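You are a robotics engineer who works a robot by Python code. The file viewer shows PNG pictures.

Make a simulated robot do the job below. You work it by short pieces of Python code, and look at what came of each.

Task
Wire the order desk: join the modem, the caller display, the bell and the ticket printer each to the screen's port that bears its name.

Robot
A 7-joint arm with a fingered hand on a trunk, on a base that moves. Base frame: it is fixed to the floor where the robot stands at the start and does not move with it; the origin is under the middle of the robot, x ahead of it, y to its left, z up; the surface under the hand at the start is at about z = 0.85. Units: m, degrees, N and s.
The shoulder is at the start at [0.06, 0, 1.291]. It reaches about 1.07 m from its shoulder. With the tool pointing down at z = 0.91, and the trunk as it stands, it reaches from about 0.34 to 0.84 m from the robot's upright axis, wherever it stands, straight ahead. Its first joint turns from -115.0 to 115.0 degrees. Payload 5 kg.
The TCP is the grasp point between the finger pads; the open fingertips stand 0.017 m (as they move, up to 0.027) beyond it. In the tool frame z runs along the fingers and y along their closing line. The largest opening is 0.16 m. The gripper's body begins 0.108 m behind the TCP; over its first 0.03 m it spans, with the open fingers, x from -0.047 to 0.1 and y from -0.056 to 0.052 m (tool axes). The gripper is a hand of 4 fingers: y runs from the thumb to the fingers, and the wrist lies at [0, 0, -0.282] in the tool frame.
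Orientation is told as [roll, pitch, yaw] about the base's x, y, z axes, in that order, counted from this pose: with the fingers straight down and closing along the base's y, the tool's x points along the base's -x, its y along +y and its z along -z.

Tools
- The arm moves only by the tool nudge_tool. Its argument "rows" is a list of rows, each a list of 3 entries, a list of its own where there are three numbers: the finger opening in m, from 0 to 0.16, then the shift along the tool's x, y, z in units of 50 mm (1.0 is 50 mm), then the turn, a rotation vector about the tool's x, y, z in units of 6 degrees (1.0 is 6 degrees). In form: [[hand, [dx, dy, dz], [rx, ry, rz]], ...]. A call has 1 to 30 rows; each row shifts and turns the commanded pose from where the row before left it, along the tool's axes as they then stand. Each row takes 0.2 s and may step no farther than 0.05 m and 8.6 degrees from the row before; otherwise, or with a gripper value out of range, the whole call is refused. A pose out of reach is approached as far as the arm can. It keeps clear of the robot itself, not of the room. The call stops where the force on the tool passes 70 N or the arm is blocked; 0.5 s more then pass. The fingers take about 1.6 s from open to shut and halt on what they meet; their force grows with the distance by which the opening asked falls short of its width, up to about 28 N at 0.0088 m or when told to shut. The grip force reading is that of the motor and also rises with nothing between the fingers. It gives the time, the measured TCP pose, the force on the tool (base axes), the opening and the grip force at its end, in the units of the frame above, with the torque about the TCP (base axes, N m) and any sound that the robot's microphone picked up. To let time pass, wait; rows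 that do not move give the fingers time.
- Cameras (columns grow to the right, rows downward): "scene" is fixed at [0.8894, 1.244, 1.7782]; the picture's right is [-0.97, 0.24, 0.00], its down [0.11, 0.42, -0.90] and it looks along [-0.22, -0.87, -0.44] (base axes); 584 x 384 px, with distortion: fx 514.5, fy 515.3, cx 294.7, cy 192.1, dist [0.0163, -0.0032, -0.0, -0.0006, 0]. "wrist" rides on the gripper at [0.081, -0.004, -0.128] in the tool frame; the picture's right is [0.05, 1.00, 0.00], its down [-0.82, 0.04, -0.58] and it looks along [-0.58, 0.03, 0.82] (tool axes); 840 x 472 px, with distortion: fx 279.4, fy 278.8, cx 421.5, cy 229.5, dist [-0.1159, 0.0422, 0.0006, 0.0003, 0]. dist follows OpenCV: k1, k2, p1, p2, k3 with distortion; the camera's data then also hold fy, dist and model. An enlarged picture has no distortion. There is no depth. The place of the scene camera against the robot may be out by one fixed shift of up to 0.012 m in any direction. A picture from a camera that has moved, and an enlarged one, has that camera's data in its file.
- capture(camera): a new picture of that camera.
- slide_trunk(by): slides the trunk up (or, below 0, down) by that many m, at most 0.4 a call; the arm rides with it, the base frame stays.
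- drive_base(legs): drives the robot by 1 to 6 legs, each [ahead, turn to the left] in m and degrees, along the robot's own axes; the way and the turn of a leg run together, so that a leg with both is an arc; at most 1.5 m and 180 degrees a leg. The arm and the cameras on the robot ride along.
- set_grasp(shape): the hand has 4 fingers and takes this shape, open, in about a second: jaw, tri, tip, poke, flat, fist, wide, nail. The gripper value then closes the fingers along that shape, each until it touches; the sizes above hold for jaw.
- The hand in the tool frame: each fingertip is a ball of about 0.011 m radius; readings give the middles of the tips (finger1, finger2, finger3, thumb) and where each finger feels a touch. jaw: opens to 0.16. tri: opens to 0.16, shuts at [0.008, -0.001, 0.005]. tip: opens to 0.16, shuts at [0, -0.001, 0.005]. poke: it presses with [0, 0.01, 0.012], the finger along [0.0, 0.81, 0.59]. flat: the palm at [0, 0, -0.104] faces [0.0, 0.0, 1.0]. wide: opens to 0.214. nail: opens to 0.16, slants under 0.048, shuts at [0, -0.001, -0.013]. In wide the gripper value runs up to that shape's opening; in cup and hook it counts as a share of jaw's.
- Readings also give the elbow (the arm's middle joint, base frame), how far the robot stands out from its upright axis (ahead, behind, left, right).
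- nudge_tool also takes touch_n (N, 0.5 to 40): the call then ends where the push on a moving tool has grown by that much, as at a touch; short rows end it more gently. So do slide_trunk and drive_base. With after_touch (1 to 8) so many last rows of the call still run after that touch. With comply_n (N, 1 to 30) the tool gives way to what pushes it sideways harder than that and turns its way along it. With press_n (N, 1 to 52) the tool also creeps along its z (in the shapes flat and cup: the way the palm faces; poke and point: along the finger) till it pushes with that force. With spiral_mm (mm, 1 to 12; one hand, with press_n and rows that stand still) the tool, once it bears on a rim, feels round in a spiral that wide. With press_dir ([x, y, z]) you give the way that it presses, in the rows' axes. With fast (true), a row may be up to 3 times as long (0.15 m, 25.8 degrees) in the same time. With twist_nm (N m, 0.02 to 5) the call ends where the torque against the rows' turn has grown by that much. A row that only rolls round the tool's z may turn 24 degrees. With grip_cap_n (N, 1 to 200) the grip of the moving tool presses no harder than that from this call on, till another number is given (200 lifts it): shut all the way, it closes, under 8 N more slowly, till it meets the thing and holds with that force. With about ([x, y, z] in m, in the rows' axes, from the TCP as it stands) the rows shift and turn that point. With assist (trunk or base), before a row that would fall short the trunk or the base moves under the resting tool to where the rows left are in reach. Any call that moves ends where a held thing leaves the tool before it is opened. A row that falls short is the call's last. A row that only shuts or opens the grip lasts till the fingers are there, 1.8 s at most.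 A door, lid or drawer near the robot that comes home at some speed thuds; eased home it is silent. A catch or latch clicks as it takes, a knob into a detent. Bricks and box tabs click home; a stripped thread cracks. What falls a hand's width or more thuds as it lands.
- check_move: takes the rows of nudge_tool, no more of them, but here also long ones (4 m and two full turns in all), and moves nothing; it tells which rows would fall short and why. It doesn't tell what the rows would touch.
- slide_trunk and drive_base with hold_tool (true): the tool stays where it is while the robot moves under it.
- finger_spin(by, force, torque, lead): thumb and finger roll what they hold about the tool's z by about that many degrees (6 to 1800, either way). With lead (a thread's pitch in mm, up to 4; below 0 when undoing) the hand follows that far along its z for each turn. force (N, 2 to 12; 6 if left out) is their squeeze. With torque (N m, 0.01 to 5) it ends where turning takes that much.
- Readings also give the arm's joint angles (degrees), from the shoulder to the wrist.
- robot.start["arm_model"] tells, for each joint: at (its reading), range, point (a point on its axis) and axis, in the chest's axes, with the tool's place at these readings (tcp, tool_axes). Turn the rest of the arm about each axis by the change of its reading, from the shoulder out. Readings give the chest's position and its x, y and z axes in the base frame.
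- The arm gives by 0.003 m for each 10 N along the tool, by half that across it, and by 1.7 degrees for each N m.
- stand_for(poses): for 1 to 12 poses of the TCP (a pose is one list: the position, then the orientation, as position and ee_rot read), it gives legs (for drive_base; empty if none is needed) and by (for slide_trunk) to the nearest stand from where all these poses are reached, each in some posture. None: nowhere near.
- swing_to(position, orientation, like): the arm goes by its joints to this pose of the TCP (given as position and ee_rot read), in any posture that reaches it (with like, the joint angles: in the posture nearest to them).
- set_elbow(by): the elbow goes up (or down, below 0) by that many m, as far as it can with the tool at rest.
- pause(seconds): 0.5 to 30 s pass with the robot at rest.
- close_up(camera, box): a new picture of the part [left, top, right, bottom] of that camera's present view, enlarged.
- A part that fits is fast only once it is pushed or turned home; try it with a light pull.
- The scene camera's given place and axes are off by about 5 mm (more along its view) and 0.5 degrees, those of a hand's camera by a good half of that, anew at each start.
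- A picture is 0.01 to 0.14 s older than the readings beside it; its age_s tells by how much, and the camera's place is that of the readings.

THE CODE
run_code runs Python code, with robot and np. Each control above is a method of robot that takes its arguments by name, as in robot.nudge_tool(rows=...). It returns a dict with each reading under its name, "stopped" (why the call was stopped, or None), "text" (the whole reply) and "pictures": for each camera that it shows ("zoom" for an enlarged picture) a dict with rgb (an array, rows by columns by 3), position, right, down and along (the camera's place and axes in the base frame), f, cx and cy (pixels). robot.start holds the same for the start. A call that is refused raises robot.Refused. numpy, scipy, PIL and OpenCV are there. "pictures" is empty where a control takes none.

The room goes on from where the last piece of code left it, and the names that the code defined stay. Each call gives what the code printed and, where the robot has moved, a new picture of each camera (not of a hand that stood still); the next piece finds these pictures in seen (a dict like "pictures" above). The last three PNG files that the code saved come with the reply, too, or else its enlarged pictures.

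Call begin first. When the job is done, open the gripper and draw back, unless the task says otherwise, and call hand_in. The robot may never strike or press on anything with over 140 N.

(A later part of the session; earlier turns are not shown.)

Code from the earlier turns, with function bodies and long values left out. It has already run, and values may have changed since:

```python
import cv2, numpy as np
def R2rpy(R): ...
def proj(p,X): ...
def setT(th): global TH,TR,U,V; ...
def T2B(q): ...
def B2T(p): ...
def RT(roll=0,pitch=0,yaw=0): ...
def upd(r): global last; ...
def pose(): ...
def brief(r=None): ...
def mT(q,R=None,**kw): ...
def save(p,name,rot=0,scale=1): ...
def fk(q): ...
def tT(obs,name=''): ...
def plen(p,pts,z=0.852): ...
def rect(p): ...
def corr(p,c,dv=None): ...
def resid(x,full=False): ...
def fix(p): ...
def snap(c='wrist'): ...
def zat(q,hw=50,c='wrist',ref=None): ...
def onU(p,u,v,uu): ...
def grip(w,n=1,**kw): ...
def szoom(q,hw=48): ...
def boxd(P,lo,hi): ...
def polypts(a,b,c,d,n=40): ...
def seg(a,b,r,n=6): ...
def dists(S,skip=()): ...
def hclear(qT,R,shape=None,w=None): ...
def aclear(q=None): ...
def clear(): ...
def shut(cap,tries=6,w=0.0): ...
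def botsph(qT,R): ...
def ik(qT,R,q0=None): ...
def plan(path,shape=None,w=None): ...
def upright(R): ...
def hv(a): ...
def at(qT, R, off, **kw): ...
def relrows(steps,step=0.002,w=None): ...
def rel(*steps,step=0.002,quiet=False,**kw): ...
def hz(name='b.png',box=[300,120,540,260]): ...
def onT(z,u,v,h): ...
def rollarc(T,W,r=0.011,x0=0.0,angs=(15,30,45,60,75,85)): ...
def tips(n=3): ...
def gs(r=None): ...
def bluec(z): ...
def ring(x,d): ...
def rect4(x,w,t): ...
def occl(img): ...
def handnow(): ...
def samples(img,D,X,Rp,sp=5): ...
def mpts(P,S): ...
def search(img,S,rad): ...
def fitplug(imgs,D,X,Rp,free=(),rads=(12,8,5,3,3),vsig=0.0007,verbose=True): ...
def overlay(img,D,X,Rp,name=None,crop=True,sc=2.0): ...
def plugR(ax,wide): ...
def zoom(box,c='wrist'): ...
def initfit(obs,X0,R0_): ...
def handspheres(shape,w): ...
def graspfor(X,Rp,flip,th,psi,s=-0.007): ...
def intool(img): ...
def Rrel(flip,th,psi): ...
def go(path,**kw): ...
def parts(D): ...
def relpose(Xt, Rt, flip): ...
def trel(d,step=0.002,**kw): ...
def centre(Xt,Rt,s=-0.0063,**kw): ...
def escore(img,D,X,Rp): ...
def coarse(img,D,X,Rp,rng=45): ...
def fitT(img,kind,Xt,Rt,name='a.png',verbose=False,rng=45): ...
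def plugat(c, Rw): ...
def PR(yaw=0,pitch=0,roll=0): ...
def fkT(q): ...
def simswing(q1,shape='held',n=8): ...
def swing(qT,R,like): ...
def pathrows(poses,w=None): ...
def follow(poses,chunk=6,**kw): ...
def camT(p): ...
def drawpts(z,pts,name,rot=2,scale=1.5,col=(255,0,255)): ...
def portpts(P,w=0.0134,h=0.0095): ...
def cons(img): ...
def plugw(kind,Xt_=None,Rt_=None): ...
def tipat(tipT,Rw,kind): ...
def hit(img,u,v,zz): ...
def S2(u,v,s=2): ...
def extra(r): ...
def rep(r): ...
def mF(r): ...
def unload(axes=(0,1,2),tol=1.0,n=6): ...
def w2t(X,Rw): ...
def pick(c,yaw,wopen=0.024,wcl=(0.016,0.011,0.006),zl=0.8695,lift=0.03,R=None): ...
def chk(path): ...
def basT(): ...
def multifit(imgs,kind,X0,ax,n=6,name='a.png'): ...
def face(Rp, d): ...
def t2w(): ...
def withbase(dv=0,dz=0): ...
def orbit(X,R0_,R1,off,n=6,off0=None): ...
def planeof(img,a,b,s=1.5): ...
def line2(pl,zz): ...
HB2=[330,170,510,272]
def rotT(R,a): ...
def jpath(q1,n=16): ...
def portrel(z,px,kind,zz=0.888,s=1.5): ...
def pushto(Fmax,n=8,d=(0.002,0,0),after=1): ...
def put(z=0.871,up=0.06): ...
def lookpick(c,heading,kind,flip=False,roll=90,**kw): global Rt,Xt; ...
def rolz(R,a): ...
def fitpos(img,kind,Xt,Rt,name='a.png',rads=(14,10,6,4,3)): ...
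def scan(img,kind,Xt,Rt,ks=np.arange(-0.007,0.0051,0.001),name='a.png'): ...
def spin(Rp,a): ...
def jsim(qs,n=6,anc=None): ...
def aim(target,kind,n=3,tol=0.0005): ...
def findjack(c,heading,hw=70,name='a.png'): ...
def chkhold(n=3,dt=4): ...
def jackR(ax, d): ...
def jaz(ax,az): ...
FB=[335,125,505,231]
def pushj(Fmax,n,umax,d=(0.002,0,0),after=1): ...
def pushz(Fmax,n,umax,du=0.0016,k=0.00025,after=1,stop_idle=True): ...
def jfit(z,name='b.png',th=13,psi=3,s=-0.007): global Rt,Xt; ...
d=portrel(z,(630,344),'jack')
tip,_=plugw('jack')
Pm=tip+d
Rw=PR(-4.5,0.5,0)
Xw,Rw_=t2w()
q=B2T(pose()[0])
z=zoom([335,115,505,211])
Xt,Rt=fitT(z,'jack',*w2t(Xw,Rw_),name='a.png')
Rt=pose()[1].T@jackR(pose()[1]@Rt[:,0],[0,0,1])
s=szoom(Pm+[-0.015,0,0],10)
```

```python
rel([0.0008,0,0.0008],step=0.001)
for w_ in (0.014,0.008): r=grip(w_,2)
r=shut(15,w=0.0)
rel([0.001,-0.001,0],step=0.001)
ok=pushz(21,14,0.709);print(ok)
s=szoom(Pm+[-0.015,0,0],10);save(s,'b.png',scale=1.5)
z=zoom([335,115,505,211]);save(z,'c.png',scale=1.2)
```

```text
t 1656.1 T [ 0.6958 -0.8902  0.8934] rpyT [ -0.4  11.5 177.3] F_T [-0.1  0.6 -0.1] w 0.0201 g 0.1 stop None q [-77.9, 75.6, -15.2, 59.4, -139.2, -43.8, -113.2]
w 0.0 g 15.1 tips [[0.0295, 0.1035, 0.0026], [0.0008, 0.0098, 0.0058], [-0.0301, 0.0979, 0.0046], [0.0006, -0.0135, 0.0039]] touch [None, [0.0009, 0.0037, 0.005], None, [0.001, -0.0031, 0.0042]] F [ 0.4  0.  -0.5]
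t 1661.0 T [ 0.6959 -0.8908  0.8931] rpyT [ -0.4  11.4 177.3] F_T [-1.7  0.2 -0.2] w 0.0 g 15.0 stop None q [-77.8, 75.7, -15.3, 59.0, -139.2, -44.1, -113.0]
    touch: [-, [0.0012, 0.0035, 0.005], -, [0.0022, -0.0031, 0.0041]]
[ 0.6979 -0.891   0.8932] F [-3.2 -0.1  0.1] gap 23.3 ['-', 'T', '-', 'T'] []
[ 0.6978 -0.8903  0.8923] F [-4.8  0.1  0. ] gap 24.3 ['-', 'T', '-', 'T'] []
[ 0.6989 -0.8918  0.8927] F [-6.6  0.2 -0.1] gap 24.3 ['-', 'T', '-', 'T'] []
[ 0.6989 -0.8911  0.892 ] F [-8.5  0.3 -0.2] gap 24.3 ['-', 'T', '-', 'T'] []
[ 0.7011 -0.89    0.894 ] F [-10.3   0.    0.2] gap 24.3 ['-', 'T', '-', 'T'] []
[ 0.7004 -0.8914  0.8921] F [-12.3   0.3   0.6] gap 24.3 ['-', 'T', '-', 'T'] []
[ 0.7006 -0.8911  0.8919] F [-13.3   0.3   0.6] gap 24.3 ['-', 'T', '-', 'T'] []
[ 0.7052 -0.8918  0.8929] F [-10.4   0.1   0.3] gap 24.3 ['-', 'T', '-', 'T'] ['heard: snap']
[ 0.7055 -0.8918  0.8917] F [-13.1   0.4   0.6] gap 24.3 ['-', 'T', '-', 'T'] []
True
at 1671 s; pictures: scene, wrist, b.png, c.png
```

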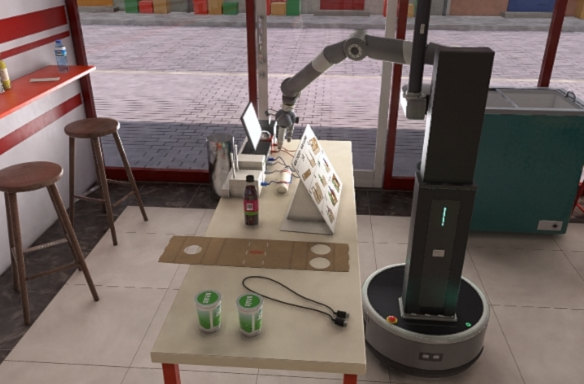

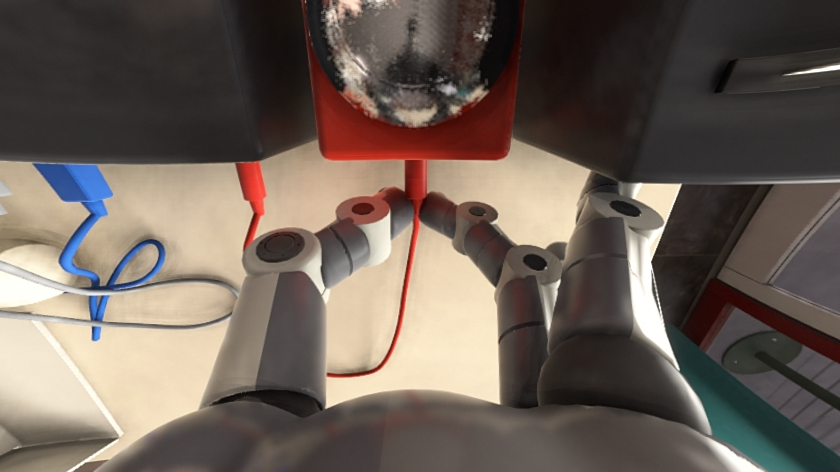

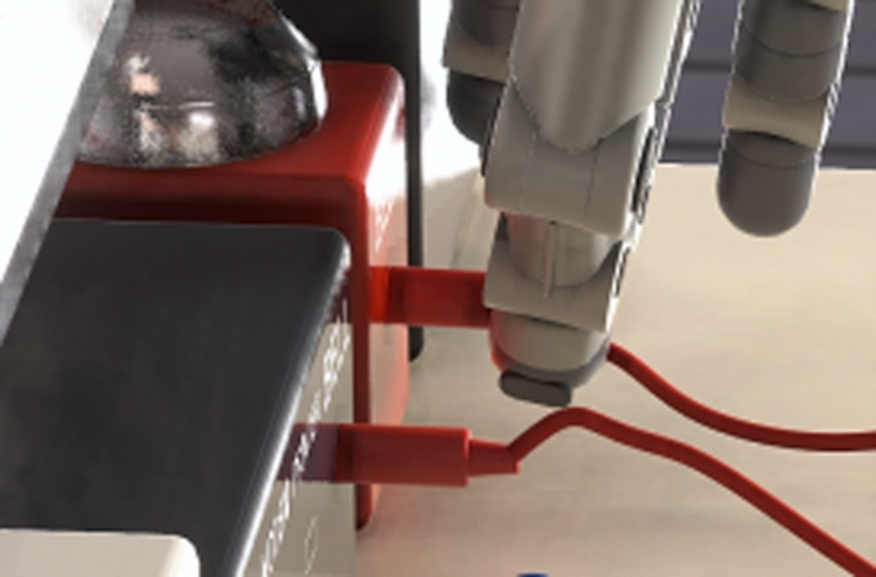

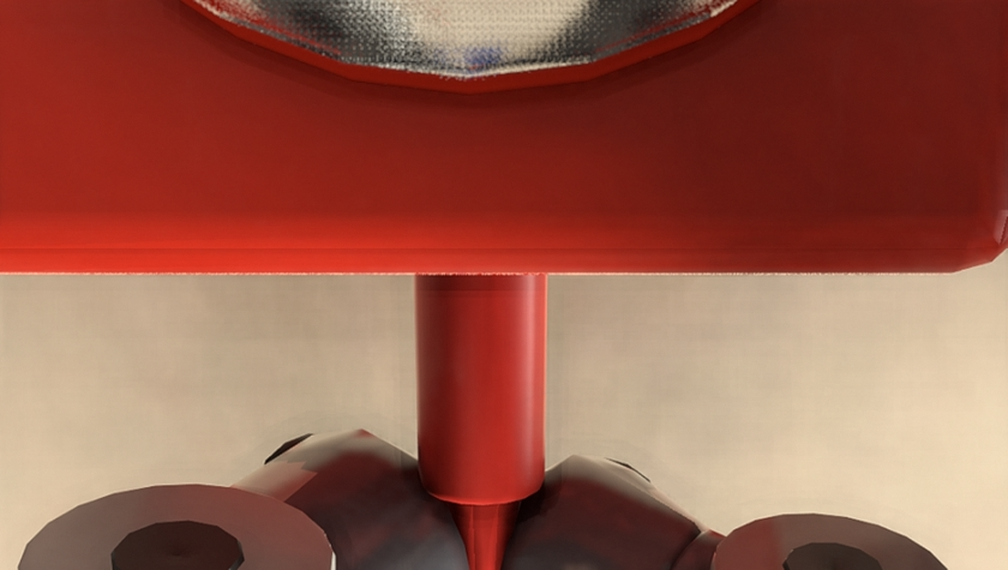

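```python
rel([-0.005,0,0],step=0.002)
for w_ in (0.006,0.012,0.022): r=grip(w_,2,grip_cap_n=200)
rel([-0.012,0,0.0],[0,0,0.04],step=0.005)
go([([0.668,-0.88,0.96],RT(0,6,178))],step=0.008)
z=zat([0.733,-0.892,0.888],hw=50);print(camT(z));save(z,'a.png',scale=1.0)
go([([0.60,-0.80,1.02],RT(0,10,178)),([0.53,-0.72,1.05],RT(0,18,178))],step=0.02)
p=snap()
import cv2
def topview(p,u0,u1,v0,v1,zz=0.852,res=0.0005,name='b.png',marks=()):
    us=np.arange(u1,u0,-res);vs=np.arange(v1,v0,-res)
    UU,VV=np.meshgrid(us,vs,indexing='ij');P=np.c_[UU.ravel(),VV.ravel(),np.full(UU.size,zz)]@TR.T
    px=proj(p,P).astype(np.float32);im=cv2.remap(p['rgb'],px[:,0].reshape(UU.shape),px[:,1].reshape(UU.shape),cv2.INTER_CUBIC).copy()
    for u in np.arange(np.ceil(u0/0.05)*0.05,u1,0.05):
        y=int((u1-u)/res);cv2.line(im,(0,y),(12,y),(255,0,255),1);cv2.putText(im,'%.2f'%u,(14,y+4),0,0.4,(255,0,255),1)
    for v in np.arange(np.ceil(v0/0.05)*0.05,v1,0.05):
        x=int((v1-v)/res);cv2.line(im,(x,0),(x,12),(255,0,255),1);cv2.putText(im,'%.2f'%v,(x-18,24),0,0.4,(255,0,255),1)
    for (u,v,rr) in marks: cv2.circle(im,(int((v1-v)/res),int((u1-u)/res)),int(rr/res),(0,200,0),1)
    save(im,name);return im
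_=topview(p,0.42,0.76,-0.95,-0.45,marks=[(0.617,-0.6995,0.0275),(0.617,-0.6995,0.05)])
```

```text
t 1671.9 T [ 0.7058 -0.8917  0.893 ] rpyT [ -0.3  11.3 177.3] F_T [-5.8 -1.  -1. ] w 0.0 g 15.7 stop None q [-77.9, 77.2, -15.7, 56.0, -139.1, -46.0, -111.3]
    touch: [-, [0.0014, 0.0031, 0.0056], -, [0.0029, -0.0027, 0.0034]]
t 1677.8 T [ 0.6944 -0.8915  0.9323] rpyT [ -0.2  11.5 177.3] F_T [-0.2 -0.2 -0.7] w 0.0212 g 0.2 stop None q [-78.4, 71.0, -16.0, 62.6, -138.9, -45.6, -112.9]
t 1679.3 T [ 0.6676 -0.8807  0.9614] rpyT [ -0.2   5.9 177.8] F_T [-0.3 -1.4  0.5] w 0.0212 g 0.0 stop None q [-80.7, 67.2, -18.2, 65.6, -140.0, -52.7, -107.9]
hand {'printer': 0.0375, 'dome': 0.0628, 'bell': 0.0646, 'screen': 0.0712} arm {'panel': 0.1787, 'dome': 0.2414, 'printer': 0.2419, 'bell': 0.2641} [ 0.354 -0.723  1.464]
[ 0.736  -0.8823  1.0977]
t 1681.2 T [ 0.6014 -0.7978  1.0175] rpyT [  0.4  10.2 178.1] F_T [ 0.7 -0.1  0.9] w 0.0212 g 0.1 stop None q [-89.0, 48.6, -17.7, 95.3, -141.2, -35.4, -116.0]
hand {'dome': 0.1252, 'printer': 0.1306, 'bell': 0.1349, 'table': 0.1472} arm {'sign': 0.2354, 'panel': 0.2784, 'dome': 0.3336, 'screen': 0.3478} [ 0.305 -0.668  1.576]
t 1682.8 T [ 0.531  -0.7187  1.0533] rpyT [  0.1  18.  177.8] F_T [-0.1 -0.1 -0.3] w 0.0212 g 0.0 stop None q [-90.3, 33.4, -9.9, 119.6, -139.5, -13.6, -127.3]
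hand {'sign': 0.0877, 'table': 0.1796, 'wrap': 0.1936, 'dome': 0.2119} arm {'sign': 0.2203, 'panel': 0.3849, 'table': 0.4062, 'wrap': 0.4193} [ 0.236 -0.655  1.651]
at 1683 s; pictures: scene, wrist, a.png, b.png
```

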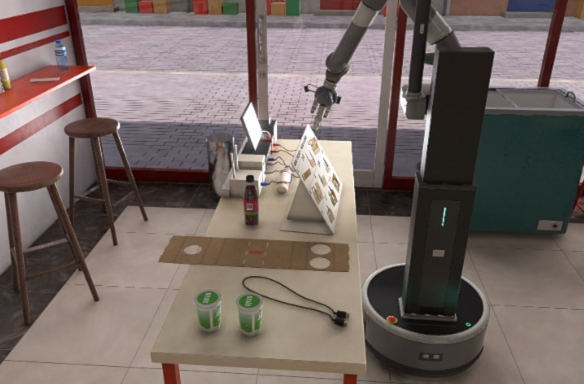

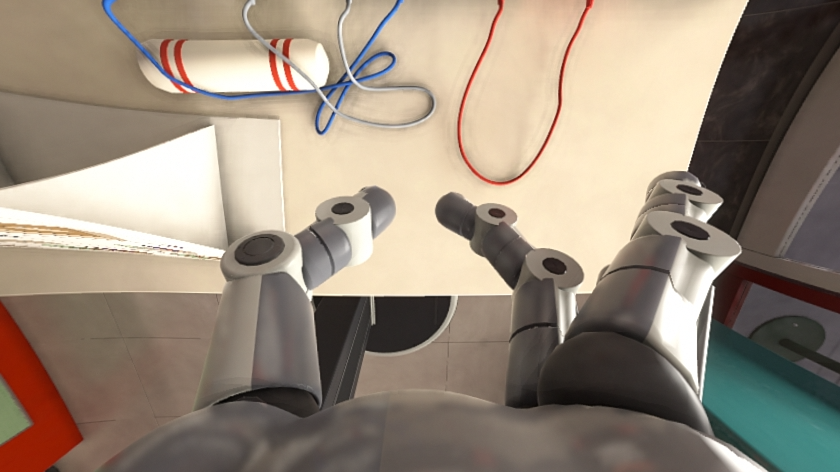

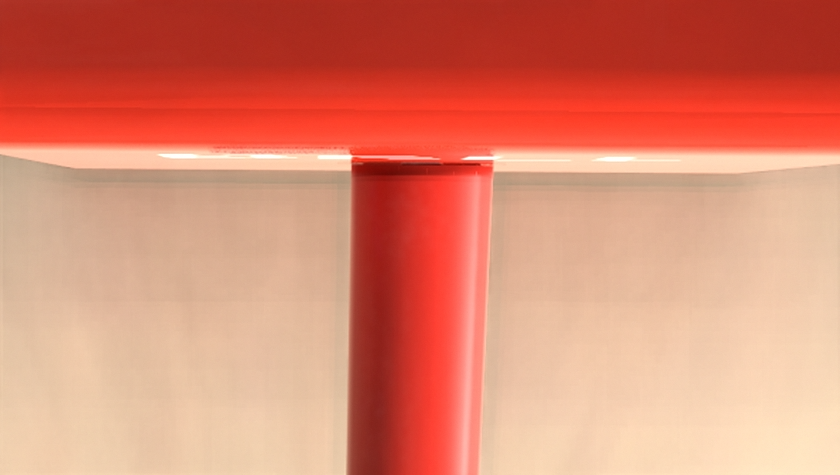

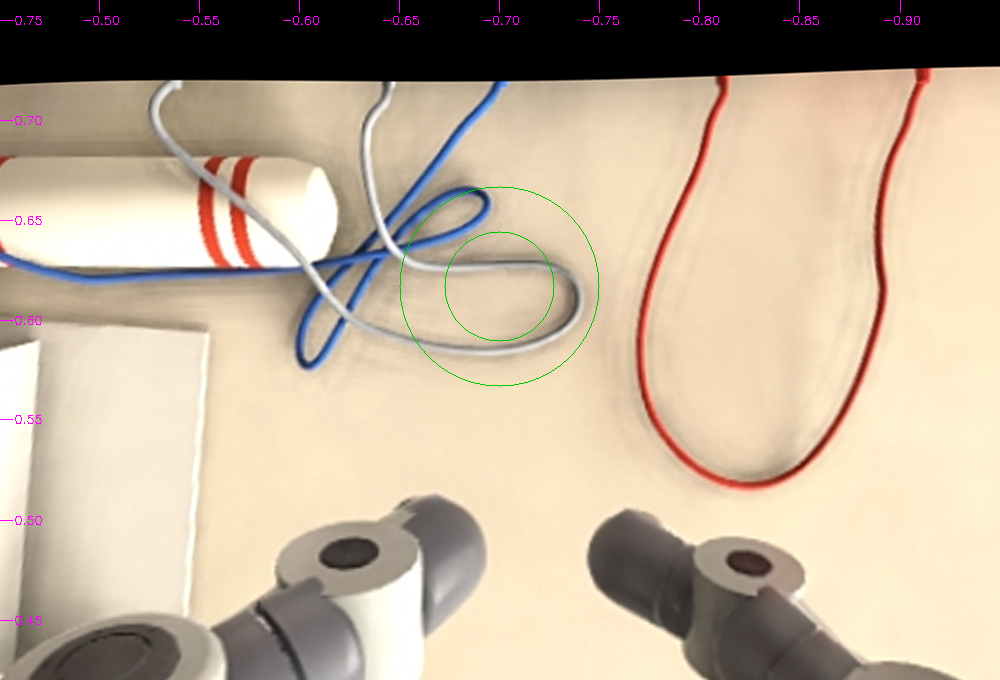

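```python
pp=[([0.598,-0.724,0.8703],RT(0,0,178)),([0.572,-0.715,0.8703],RT(0,0,160)),([0.548,-0.688,0.8703],RT(0,0,135)),([0.537,-0.655,0.8703],RT(0,0,112)),([0.535,-0.632,0.8703],RT(0,0,100))]
plan([([0.607,-0.712,0.93],RT(0,0,180))]+pp,shape='free',w=0.004)
ok=go([([0.58,-0.72,0.98],RT(0,0,180)),([0.607,-0.712,0.90],RT(0,0,180))],step=0.015,w=0.004)
z=zoom(HB2);save(z,'a.png',scale=1.0)
```

```text
[ 0.607 -0.712  0.93 ] err 0.0 [ -96.   62.  -17.   83. -143.  -45. -101.] H {'table': 0.0605, 'wrap': 0.0837, 'screen': 0.0959, 'bell': 0.0978} A {'sign': 0.1271, 'panel': 0.1911, 'caller': 0.2468, 'screen': 0.2485}
[ 0.598 -0.724  0.87 ] err 0.0 [ -94.   68.  -16.   81. -142.  -40. -103.] H {'table': 0.0008, 'wrap': 0.0607, 'screen': 0.0715, 'panel': 0.0886} A {'sign': 0.113, 'panel': 0.1789, 'screen': 0.2007, 'caller': 0.2101}
[ 0.572 -0.715  0.87 ] err 0.0 [ -97.   66.  -18.   88. -137.  -37.  -91.] H {'table': 0.0008, 'wrap': 0.0616, 'screen': 0.092, 'sign': 0.1107} A {'sign': 0.0997, 'panel': 0.2034, 'screen': 0.2157, 'caller': 0.2207}
[ 0.548 -0.688  0.87 ] err 0.0 [-103.   65.  -21.   93. -130.  -34.  -71.] H {'table': 0.0008, 'wrap': 0.056, 'sign': 0.0805, 'screen': 0.1269} A {'sign': 0.0728, 'wrap': 0.2223, 'panel': 0.226, 'caller': 0.2261}
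[ 0.537 -0.655  0.87 ] err 0.0 [-109.   65.  -24.   96. -123.  -35.  -49.] H {'table': 0.0008, 'sign': 0.0379, 'wrap': 0.0491, 'screen': 0.1346} A {'sign': 0.0427, 'wrap': 0.2185, 'caller': 0.225, 'panel': 0.2364}
[ 0.535 -0.632  0.87 ] err 0.0 [-112.   65.  -25.   96. -121.  -35.  -36.] H {'table': 0.0008, 'sign': 0.0173, 'wrap': 0.0447, 'screen': 0.1332} A {'sign': 0.0225, 'wrap': 0.216, 'caller': 0.2227, 'table': 0.237}
t 1684.5 T [ 0.5762 -0.721   0.9795] rpyT [   0.    -0.3 -179.5] F_T [0.1 1.  1.3] w 0.0036 g 0.1 stop None q [-97.8, 54.3, -20.1, 91.6, -141.9, -45.5, -104.3]
hand {'sign': 0.1055, 'table': 0.11, 'wrap': 0.1281, 'screen': 0.1324} arm {'sign': 0.1583, 'panel': 0.2377, 'caller': 0.3027, 'screen': 0.3047} [ 0.325 -0.617  1.545]
t 1686.0 T [ 0.6103 -0.7126  0.8974] rpyT [ -0.1   0.  179.9] F_T [-0.3  0.6  0.8] w 0.0036 g 0.0 stop None q [-96.5, 66.4, -18.2, 80.5, -140.5, -43.8, -103.0]
hand {'table': 0.0279, 'wrap': 0.0653, 'panel': 0.0862, 'screen': 0.0888} arm {'sign': 0.1152, 'panel': 0.1761, 'screen': 0.2177, 'caller': 0.2197} [ 0.359 -0.621  1.469]
at 1686 s; pictures: scene, wrist, a.png
```

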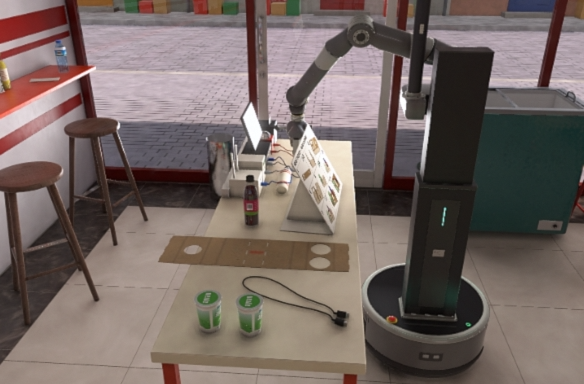

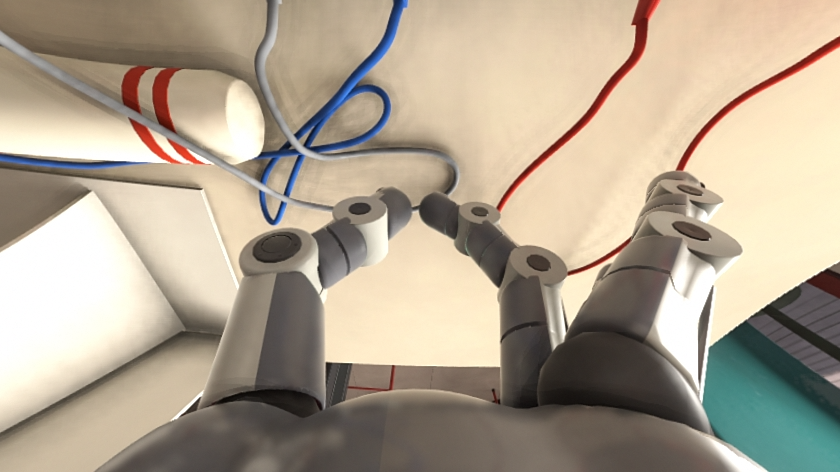

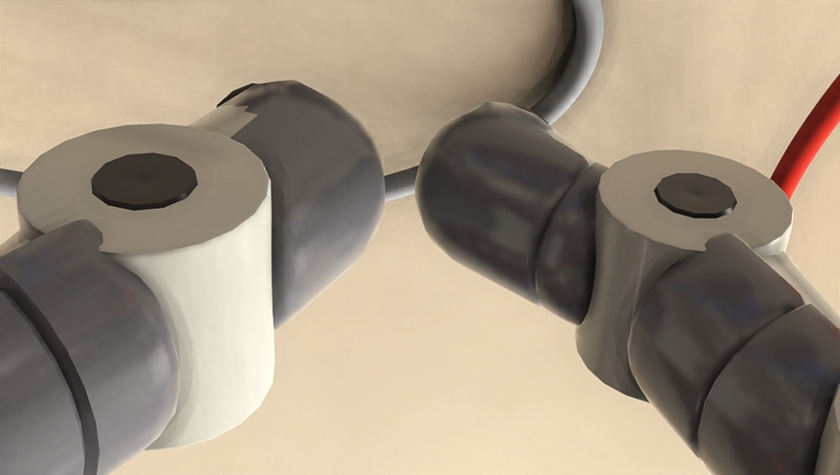

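```python
r=upd(robot.drive_base(legs=[[-0.08,0]],hold_tool=True));print(basT())
r=mT([0.606,-0.712,0.8695],RT(0,0,180),step=0.002,touch_n=1.5)
z0=max(B2T(pose()[0])[2]+0.0005,0.8702);print(z0)
pp=[([0.598,-0.724,z0],RT(0,0,178)),([0.572,-0.715,z0],RT(0,-2,160)),([0.548,-0.688,z0],RT(0,-6,135)),([0.537,-0.655,z0+0.0003],RT(0,-10,112)),([0.535,-0.628,z0+0.0005],RT(0,-13,100))]
plan(pp,shape='free',w=0.004)
ok=go(pp[:3],step=0.004,ang=4,touch_n=4)
p=snap();_=topview(p,0.45,0.72,-0.85,-0.52,marks=[(0.617,-0.6995,0.0275)])
```

```text
(array([-0.011, -0.513]), -109.0)
t 1691.4 T [ 0.6064 -0.7115  0.8687] rpyT [ -0.1   0.1 180. ] F_T [-0.1  0.2 -0.4] w 0.0036 g 0.1 stop None q [-88.6, 70.6, -17.7, 76.1, -140.4, -43.6, -109.6]
0.8702
[ 0.598 -0.724  0.87 ] err 0.0 [ -88.   70.  -18.   78. -140.  -43. -110.] H {'table': 0.0007, 'wrap': 0.0606, 'screen': 0.0714, 'panel': 0.0885} A {'sign': 0.113, 'panel': 0.1789, 'screen': 0.2006, 'caller': 0.2101}
[ 0.572 -0.715  0.87 ] err 0.0 [ -90.   69.  -20.   82. -135.  -43.  -95.] H {'table': 0.0005, 'wrap': 0.0608, 'screen': 0.0866, 'panel': 0.1116} A {'sign': 0.1042, 'panel': 0.1946, 'screen': 0.21, 'caller': 0.2166}
[ 0.548 -0.688  0.87 ] err 0.0 [ -92.   68.  -22.   85. -129.  -47.  -73.] H {'table': 0.0003, 'wrap': 0.0552, 'sign': 0.0924, 'screen': 0.1136} A {'sign': 0.093, 'panel': 0.2059, 'screen': 0.2164, 'caller': 0.219}
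[ 0.537 -0.655  0.87 ] err 0.0 [ -93.   67.  -21.   88. -122.  -48.  -56.] H {'table': 0.0004, 'wrap': 0.0501, 'sign': 0.063, 'screen': 0.1308} A {'sign': 0.0835, 'panel': 0.2178, 'wrap': 0.22, 'caller': 0.2227}
[ 0.535 -0.628  0.871] err 0.0 [ -93.   66.  -19.   91. -117.  -47.  -48.] H {'table': 0.0005, 'sign': 0.0445, 'wrap': 0.0452, 'screen': 0.1309} A {'sign': 0.0734, 'wrap': 0.2176, 'caller': 0.2237, 'panel': 0.2256}
t 1692.6 T [ 0.5985 -0.7248  0.8717] rpyT [  0.4   0.1 178.2] F_T [-0.7 -0.3 -0.3] w 0.0036 g 0.0 stop None q [-88.0, 69.8, -18.2, 77.9, -140.2, -42.4, -109.9]
hand {'table': 0.0021, 'wrap': 0.0615, 'screen': 0.0725, 'panel': 0.0888} arm {'sign': 0.1135, 'panel': 0.1807, 'screen': 0.2041, 'caller': 0.213} [ 0.366 -0.596  1.449]
t 1694.6 T [ 0.5717 -0.7149  0.871 ] rpyT [ -0.5  -2.1 159.7] F_T [-0.7  0.6 -0.9] w 0.0036 g 0.1 stop None q [-89.9, 68.9, -20.3, 81.9, -135.0, -43.6, -95.3]
hand {'table': 0.0012, 'wrap': 0.062, 'screen': 0.0875, 'panel': 0.1124} arm {'sign': 0.1069, 'panel': 0.1956, 'screen': 0.2118, 'caller': 0.2192} [ 0.364 -0.586  1.455]
t 1696.9 T [ 0.5475 -0.6897  0.8696] rpyT [  0.4  -5.8 134.8] F_T [0.6 0.5 0.4] w 0.0036 g 0.1 stop None q [-92.9, 68.4, -22.7, 85.3, -128.2, -46.7, -73.2]
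    touch: [-, -, -, [0.0081, -0.0169, 0.0195]]
hand {'table': -0.0004, 'wrap': 0.0556, 'sign': 0.093, 'screen': 0.1138} arm {'sign': 0.0932, 'panel': 0.2066, 'screen': 0.2179, 'caller': 0.2203} [ 0.364 -0.567  1.459]
at 1697 s; pictures: scene, wrist, b.png
```

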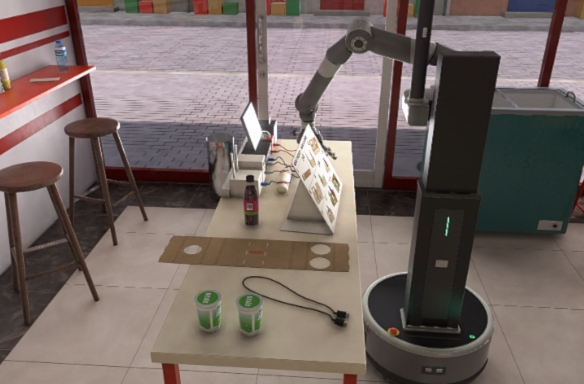

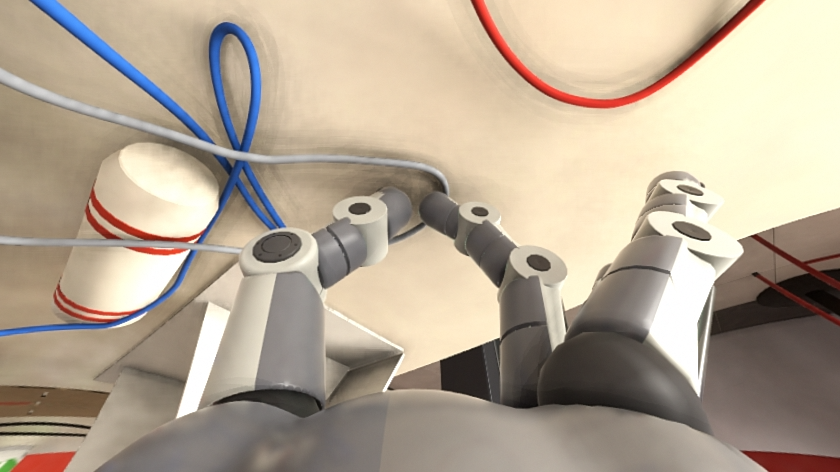

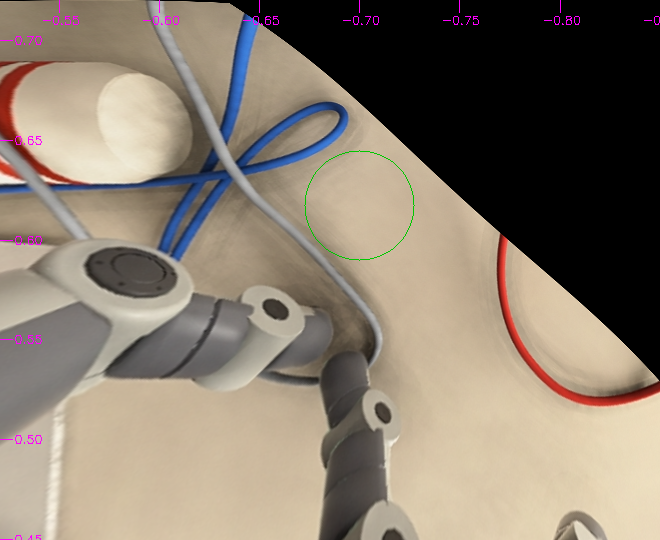

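```python
ok=go(pp[3:],step=0.004,ang=4,touch_n=4)
rel([0,-0.003,0.04],step=0.006)
ok=go([([0.53,-0.70,0.98],RT(0,0,130)),([0.53,-0.72,1.05],RT(0,15,178))],step=0.02)
p=snap();_=topview(p,0.45,0.74,-0.92,-0.48,marks=[(0.617,-0.6995,0.0275)])
```

```text
t 1699.3 T [ 0.5369 -0.6519  0.8694] rpyT [  0.1  -9.9 112.3] F_T [0.6 0.2 0. ] w 0.0036 g 0.0 stop None q [-93.5, 67.4, -21.7, 88.2, -121.0, -48.1, -55.8]
hand {'table': -0.0007, 'wrap': 0.0479, 'sign': 0.0599, 'screen': 0.131} arm {'sign': 0.0797, 'panel': 0.2164, 'wrap': 0.2192, 'caller': 0.2208} [ 0.362 -0.561  1.465]
t 1701.1 T [ 0.5354 -0.6284  0.8709] rpyT [  0.1 -13.1 100.1] F_T [ 1.  -0.4  0.7] w 0.0044 g 0.0 stop None q [-92.8, 66.3, -19.9, 90.6, -116.4, -47.6, -48.4]
hand {'table': -0.0004, 'wrap': 0.0449, 'sign': 0.0453, 'screen': 0.1302} arm {'sign': 0.0751, 'wrap': 0.2194, 'caller': 0.2249, 'panel': 0.2256} [ 0.36  -0.565  1.472]
t 1702.7 T [ 0.5342 -0.6322  0.9106] rpyT [  0.  -13.1 100.2] F_T [-0.7 -0.2 -0.3] w 0.0044 g 0.0 stop None q [-93.6, 61.6, -21.4, 93.3, -117.7, -50.1, -46.5]
t 1704.2 T [ 0.532  -0.6996  0.9809] rpyT [ -0.2  -0.3 129.5] F_T [-0.3 -0.7  0.1] w 0.0044 g 0.1 stop None q [-97.7, 52.6, -27.6, 99.5, -131.0, -43.8, -70.0]
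hand {'sign': 0.0858, 'table': 0.1113, 'wrap': 0.1393, 'caller': 0.1805} arm {'sign': 0.1452, 'panel': 0.2811, 'caller': 0.3224, 'screen': 0.3307} [ 0.319 -0.544  1.557]
t 1706.0 T [ 0.5288 -0.7204  1.0504] rpyT [  0.3  15.  178.7] F_T [-0.2  0.3  0.6] w 0.0044 g 0.2 stop None q [-81.8, 35.9, -10.9, 114.2, -141.5, -21.4, -130.2]
hand {'sign': 0.0937, 'table': 0.1785, 'wrap': 0.1972, 'dome': 0.2101} arm {'sign': 0.2177, 'panel': 0.3759, 'table': 0.4089, 'caller': 0.4165} [ 0.245 -0.613  1.641]
at 1706 s; pictures: scene, wrist, b.png
```

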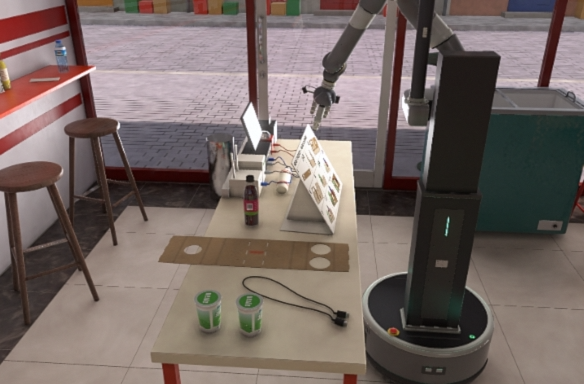

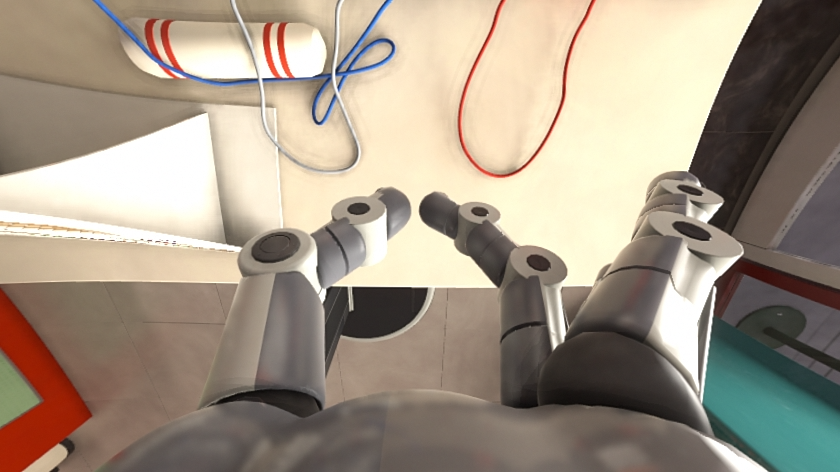

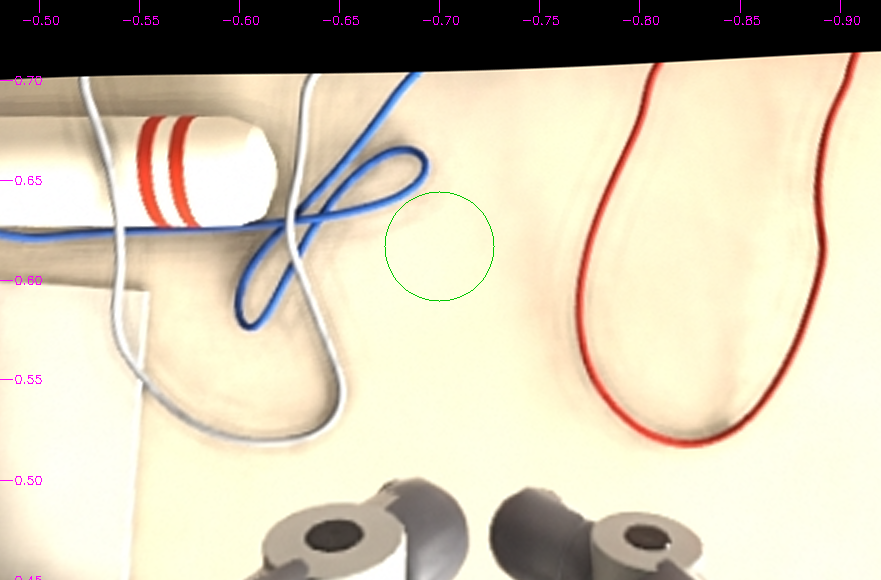

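```python
grip(0.024,2,grip_cap_n=200)
ok=go([([0.45,-0.80,1.27],RT(0,0,178))],step=0.03)
if ok:
    r=upd(robot.swing_to(position=list(T2B([0.45,-0.75,1.28])),orientation=list(R2rpy(RT(0,0,150))),like=[-43,25,14,92,-28,76,66]));brief(r)
print(basT())
```

```text
t 1709.2 T [ 0.4487 -0.7993  1.2694] rpyT [  0.    0.  177.7] F_T [ 0.5 -0.3  0. ] w 0.0241 g 0.1 stop None q [-85.5, 18.6, -26.3, 102.1, -150.7, -72.3, -102.2]
hand {'sign': 0.2733, 'panel': 0.391, 'printer': 0.398, 'table': 0.3999} arm {'sign': 0.4472, 'panel': 0.526, 'table': 0.555, 'dome': 0.6055} [ 0.146 -0.598  1.706]
t 1715.4 T [ 0.4504 -0.7503  1.2785] rpyT [  0.4  -0.1 149.8] F_T [0.2 0.5 0.3] w 0.0246 g 0.1 stop None q [-59.3, 14.1, 11.1, 104.6, -23.6, 72.6, 81.4]
(array([-0.011, -0.513]), -109.0)
at 1715 s; pictures: scene, wrist
```

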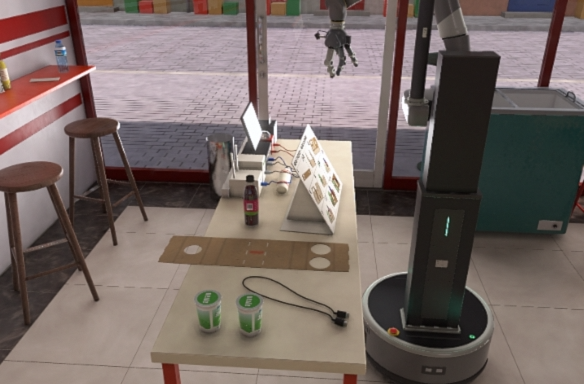

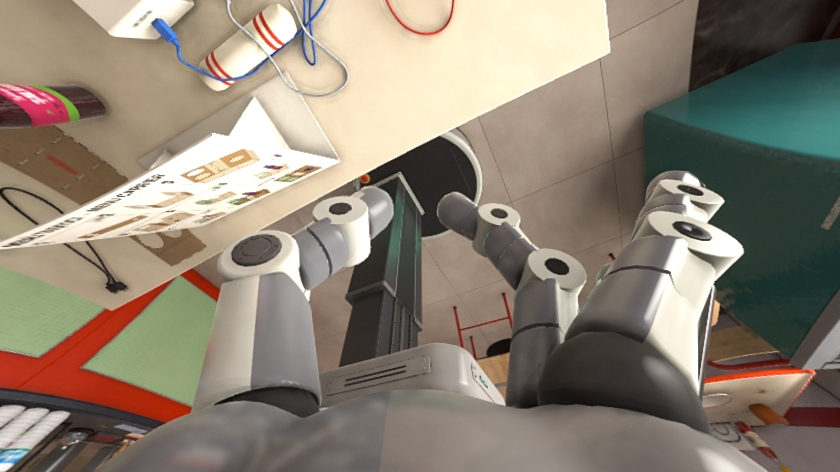

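```python
r=upd(robot.drive_base(legs=[[-0.98,0]]));brief(r);print(basT())
go([([0.45,0.28,1.10],RT(0,0,160))],step=0.03)
p=snap();topview(p,0.33,0.80,0.10,0.50,name='b.png')
```

```text
t 1720.4 T [0.4539 0.2544 1.278 ] rpyT [  0.4   0.  150.8] F_T [0.4 0.1 0.2] w 0.0246 g 0.0 stop None q [-59.3, 14.1, 11.1, 104.7, -23.5, 72.5, 81.2]
(array([-0.007,  0.492]), -108.0)
t 1722.2 T [0.4481 0.2793 1.1005] rpyT [ -0.3   0.2 160. ] F_T [-0.2 -0.2  0.8] w 0.0246 g 0.1 stop None q [-61.2, 27.9, 11.8, 115.9, -19.8, 42.7, 87.9]
hand {'cups': 0.2224, 'table': 0.2309, 'sign': 0.3034, 'bottle': 0.3978} arm {'cups': 0.4041, 'sign': 0.4472, 'table': 0.4671, 'bottle': 0.537} [0.183 0.334 1.672]
at 1722 s; pictures: scene, wrist, b.png
```

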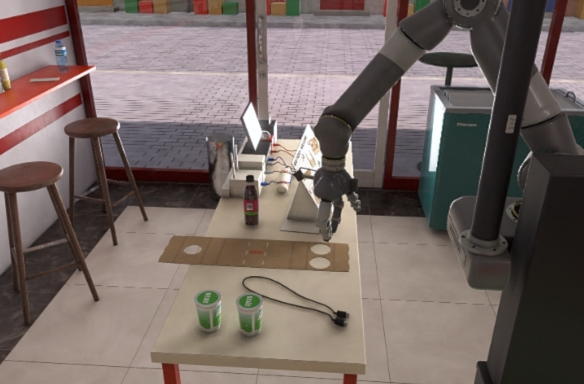

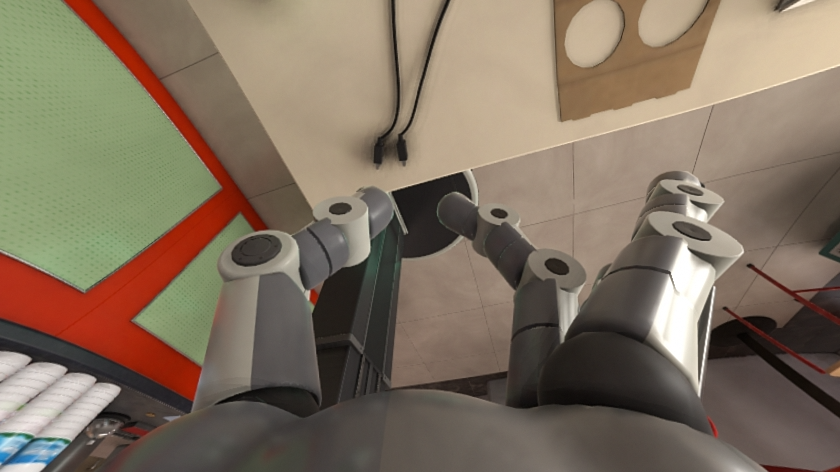

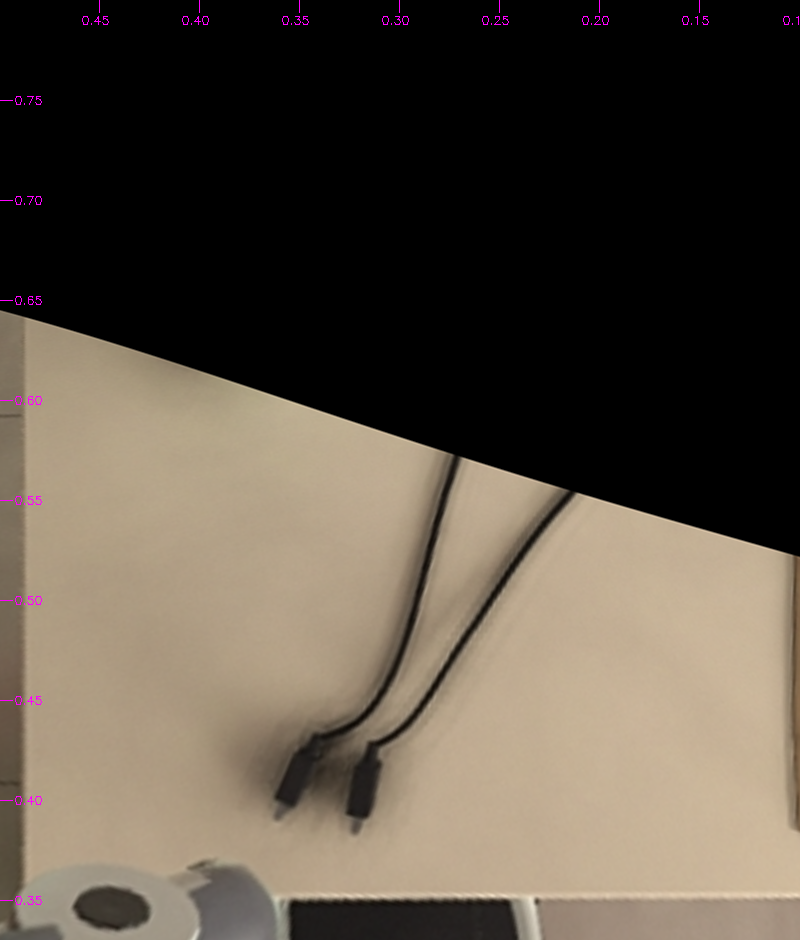

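```python
go([([0.41,0.315,0.97],RT(0,0,170))],step=0.03)
c,h=lookpick([0.410,0.316],170,'usb');print(c,h)
p=snap();topview(p,0.34,0.50,0.26,0.42,zz=0.858,res=0.00025,name='b.png')
```

```text
t 1723.7 T [0.4093 0.3149 0.9725] rpyT [  0.3  -0.4 170.1] F_T [-0.5  0.7  0.8] w 0.0246 g 0.2 stop None q [-68.2, 40.7, 7.2, 122.4, -21.8, 21.0, 94.4]
hand {'table': 0.1028, 'cups': 0.1882, 'sign': 0.3165, 'bottle': 0.4281} arm {'cups': 0.3132, 'table': 0.3382, 'sign': 0.439, 'bottle': 0.5216} [0.255 0.33  1.616]
score 0.81 plug c [0.405  0.3153 0.8557] tip [0.3835 0.3195 0.8564] ypr [168.9  -2.   89.3]
[0.405  0.3153 0.8557] 168.92988105283746
at 1725 s; pictures: scene, wrist, a.png, b.png
```

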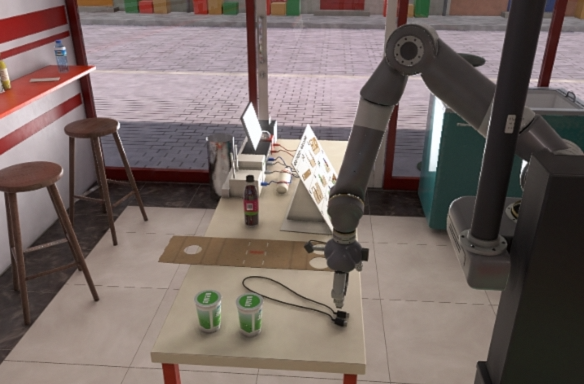

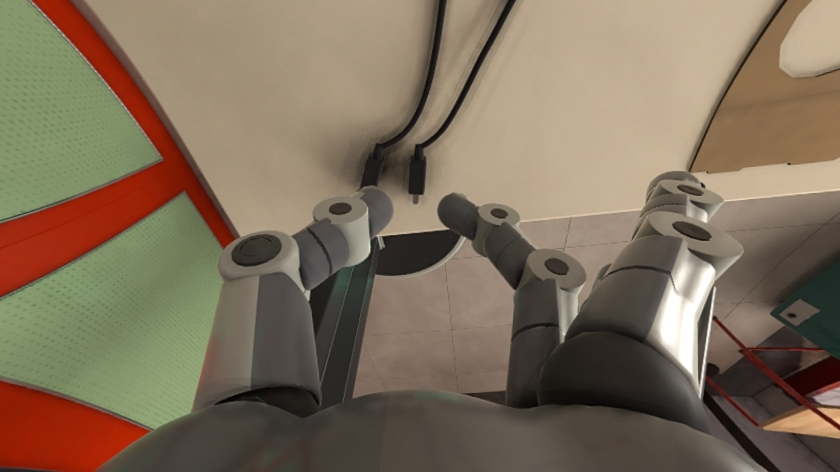

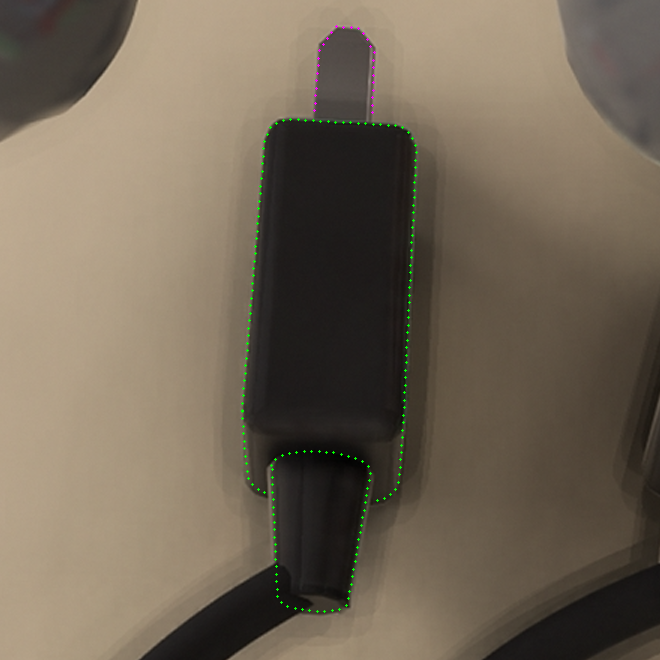

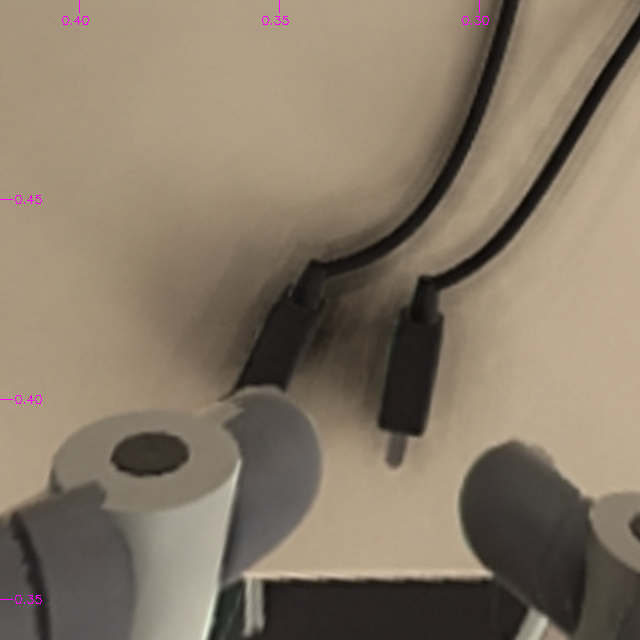

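```python
r=pick([c[0]-0.0003,c[1]-0.0015],h,wopen=0.019,wcl=(0.015,0.011,0.006),lift=0)
z=zoom(FB);save(z,'a.png',rot=2)
```

```text
t 1728.4 T [0.4053 0.3129 0.8707] rpyT [  0.2   0.1 169. ] F_T [-0.3 -0.6 -0.6] w 0.0181 g 0.0 stop None q [-72.1, 55.1, 2.3, 117.7, -18.5, 8.7, 98.8]
t 1730.8 T [0.4052 0.3129 0.8707] rpyT [  0.2   0.1 169. ] F_T [ 0.1 -0.3  0.4] w 0.0117 g 19.3 stop None q [-72.1, 55.1, 2.3, 117.7, -18.5, 8.7, 98.8]
    touch: [-, [-0.0002, 0.0049, 0.0044], -, [0.0, -0.006, 0.0041]]
at 1731 s; pictures: scene, wrist, a.png
```

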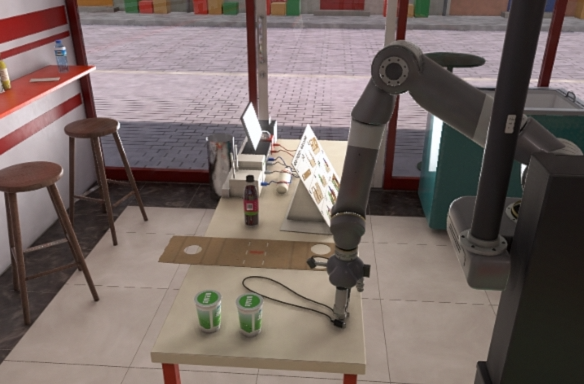

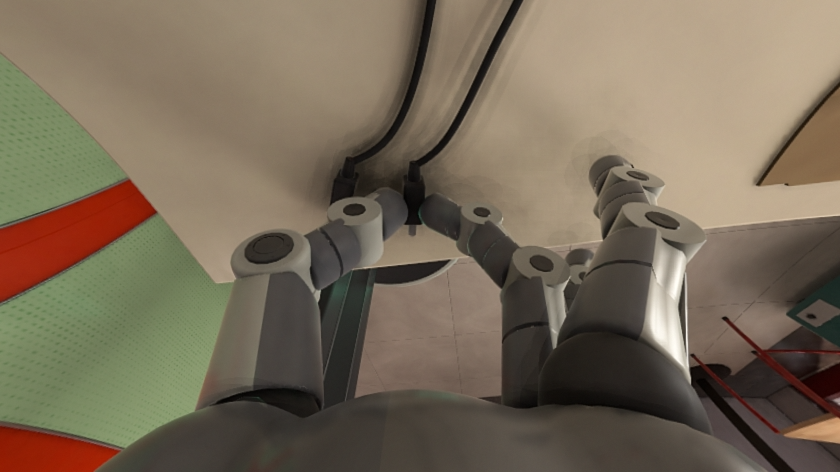

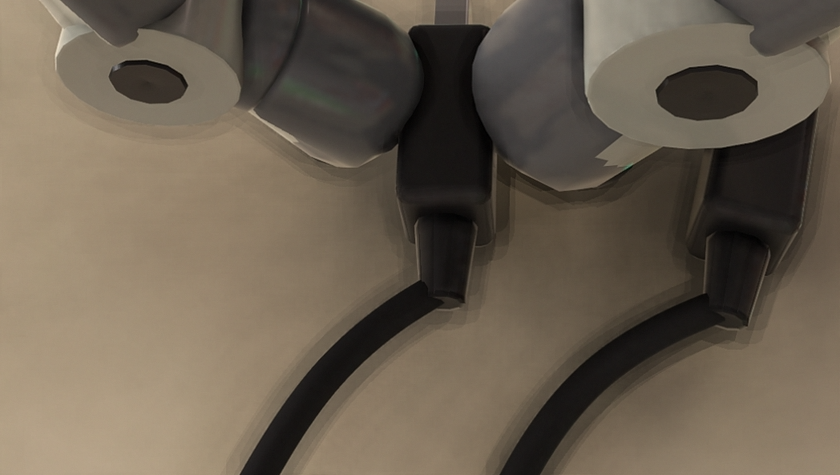

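```python
for w_ in (0.011,0.016): grip(w_,2)
r=rel([0,0,-0.0025],[0,0,0],step=0.001,touch_n=1.5)
for w_ in (0.012,0.009,0.006): r=grip(w_,2)
brief(r)
r=rel([0,0,0.01],step=0.003,quiet=True);r=rel([0,0,0.012],step=0.005)
z=zoom(FB);save(z,'a.png',rot=2)
```

```text
t 1734.4 T [0.4057 0.3148 0.8685] rpyT [  0.2   0.1 169. ] F_T [0.5 0.2 1.2] w 0.0132 g 0.6 stop stopped in row 4: the force on the tool changed by as much as was asked; the commanded pose now lies on the row's line, as far along as the tool got q [-72.1, 55.4, 2.3, 117.5, -18.4, 8.6, 98.8]
    touch: [-, -, -, [0.0007, -0.0208, 0.0164]]
t 1737.1 T [0.4062 0.3142 0.8685] rpyT [  0.2   0.1 169. ] F_T [-0.  -0.2  1.3] w 0.0087 g 9.9 stop None q [-72.2, 55.4, 2.3, 117.5, -18.4, 8.6, 98.8]
    touch: [-, [-0.0009, 0.0059, 0.0036], -, [0.0004, -0.0082, 0.0062]]
t 1739.3 T [0.404  0.3144 0.8902] rpyT [  0.2   0.1 169. ] F_T [0.2 0.1 0.4] w 0.0083 g 8.2 stop None q [-71.6, 52.1, 2.8, 119.1, -18.5, 10.5, 97.7]
    touch: [-, [0.0006, 0.0058, 0.0051], -, [0.0, -0.0061, 0.0049]]
at 1739 s; pictures: scene, wrist, a.png
```

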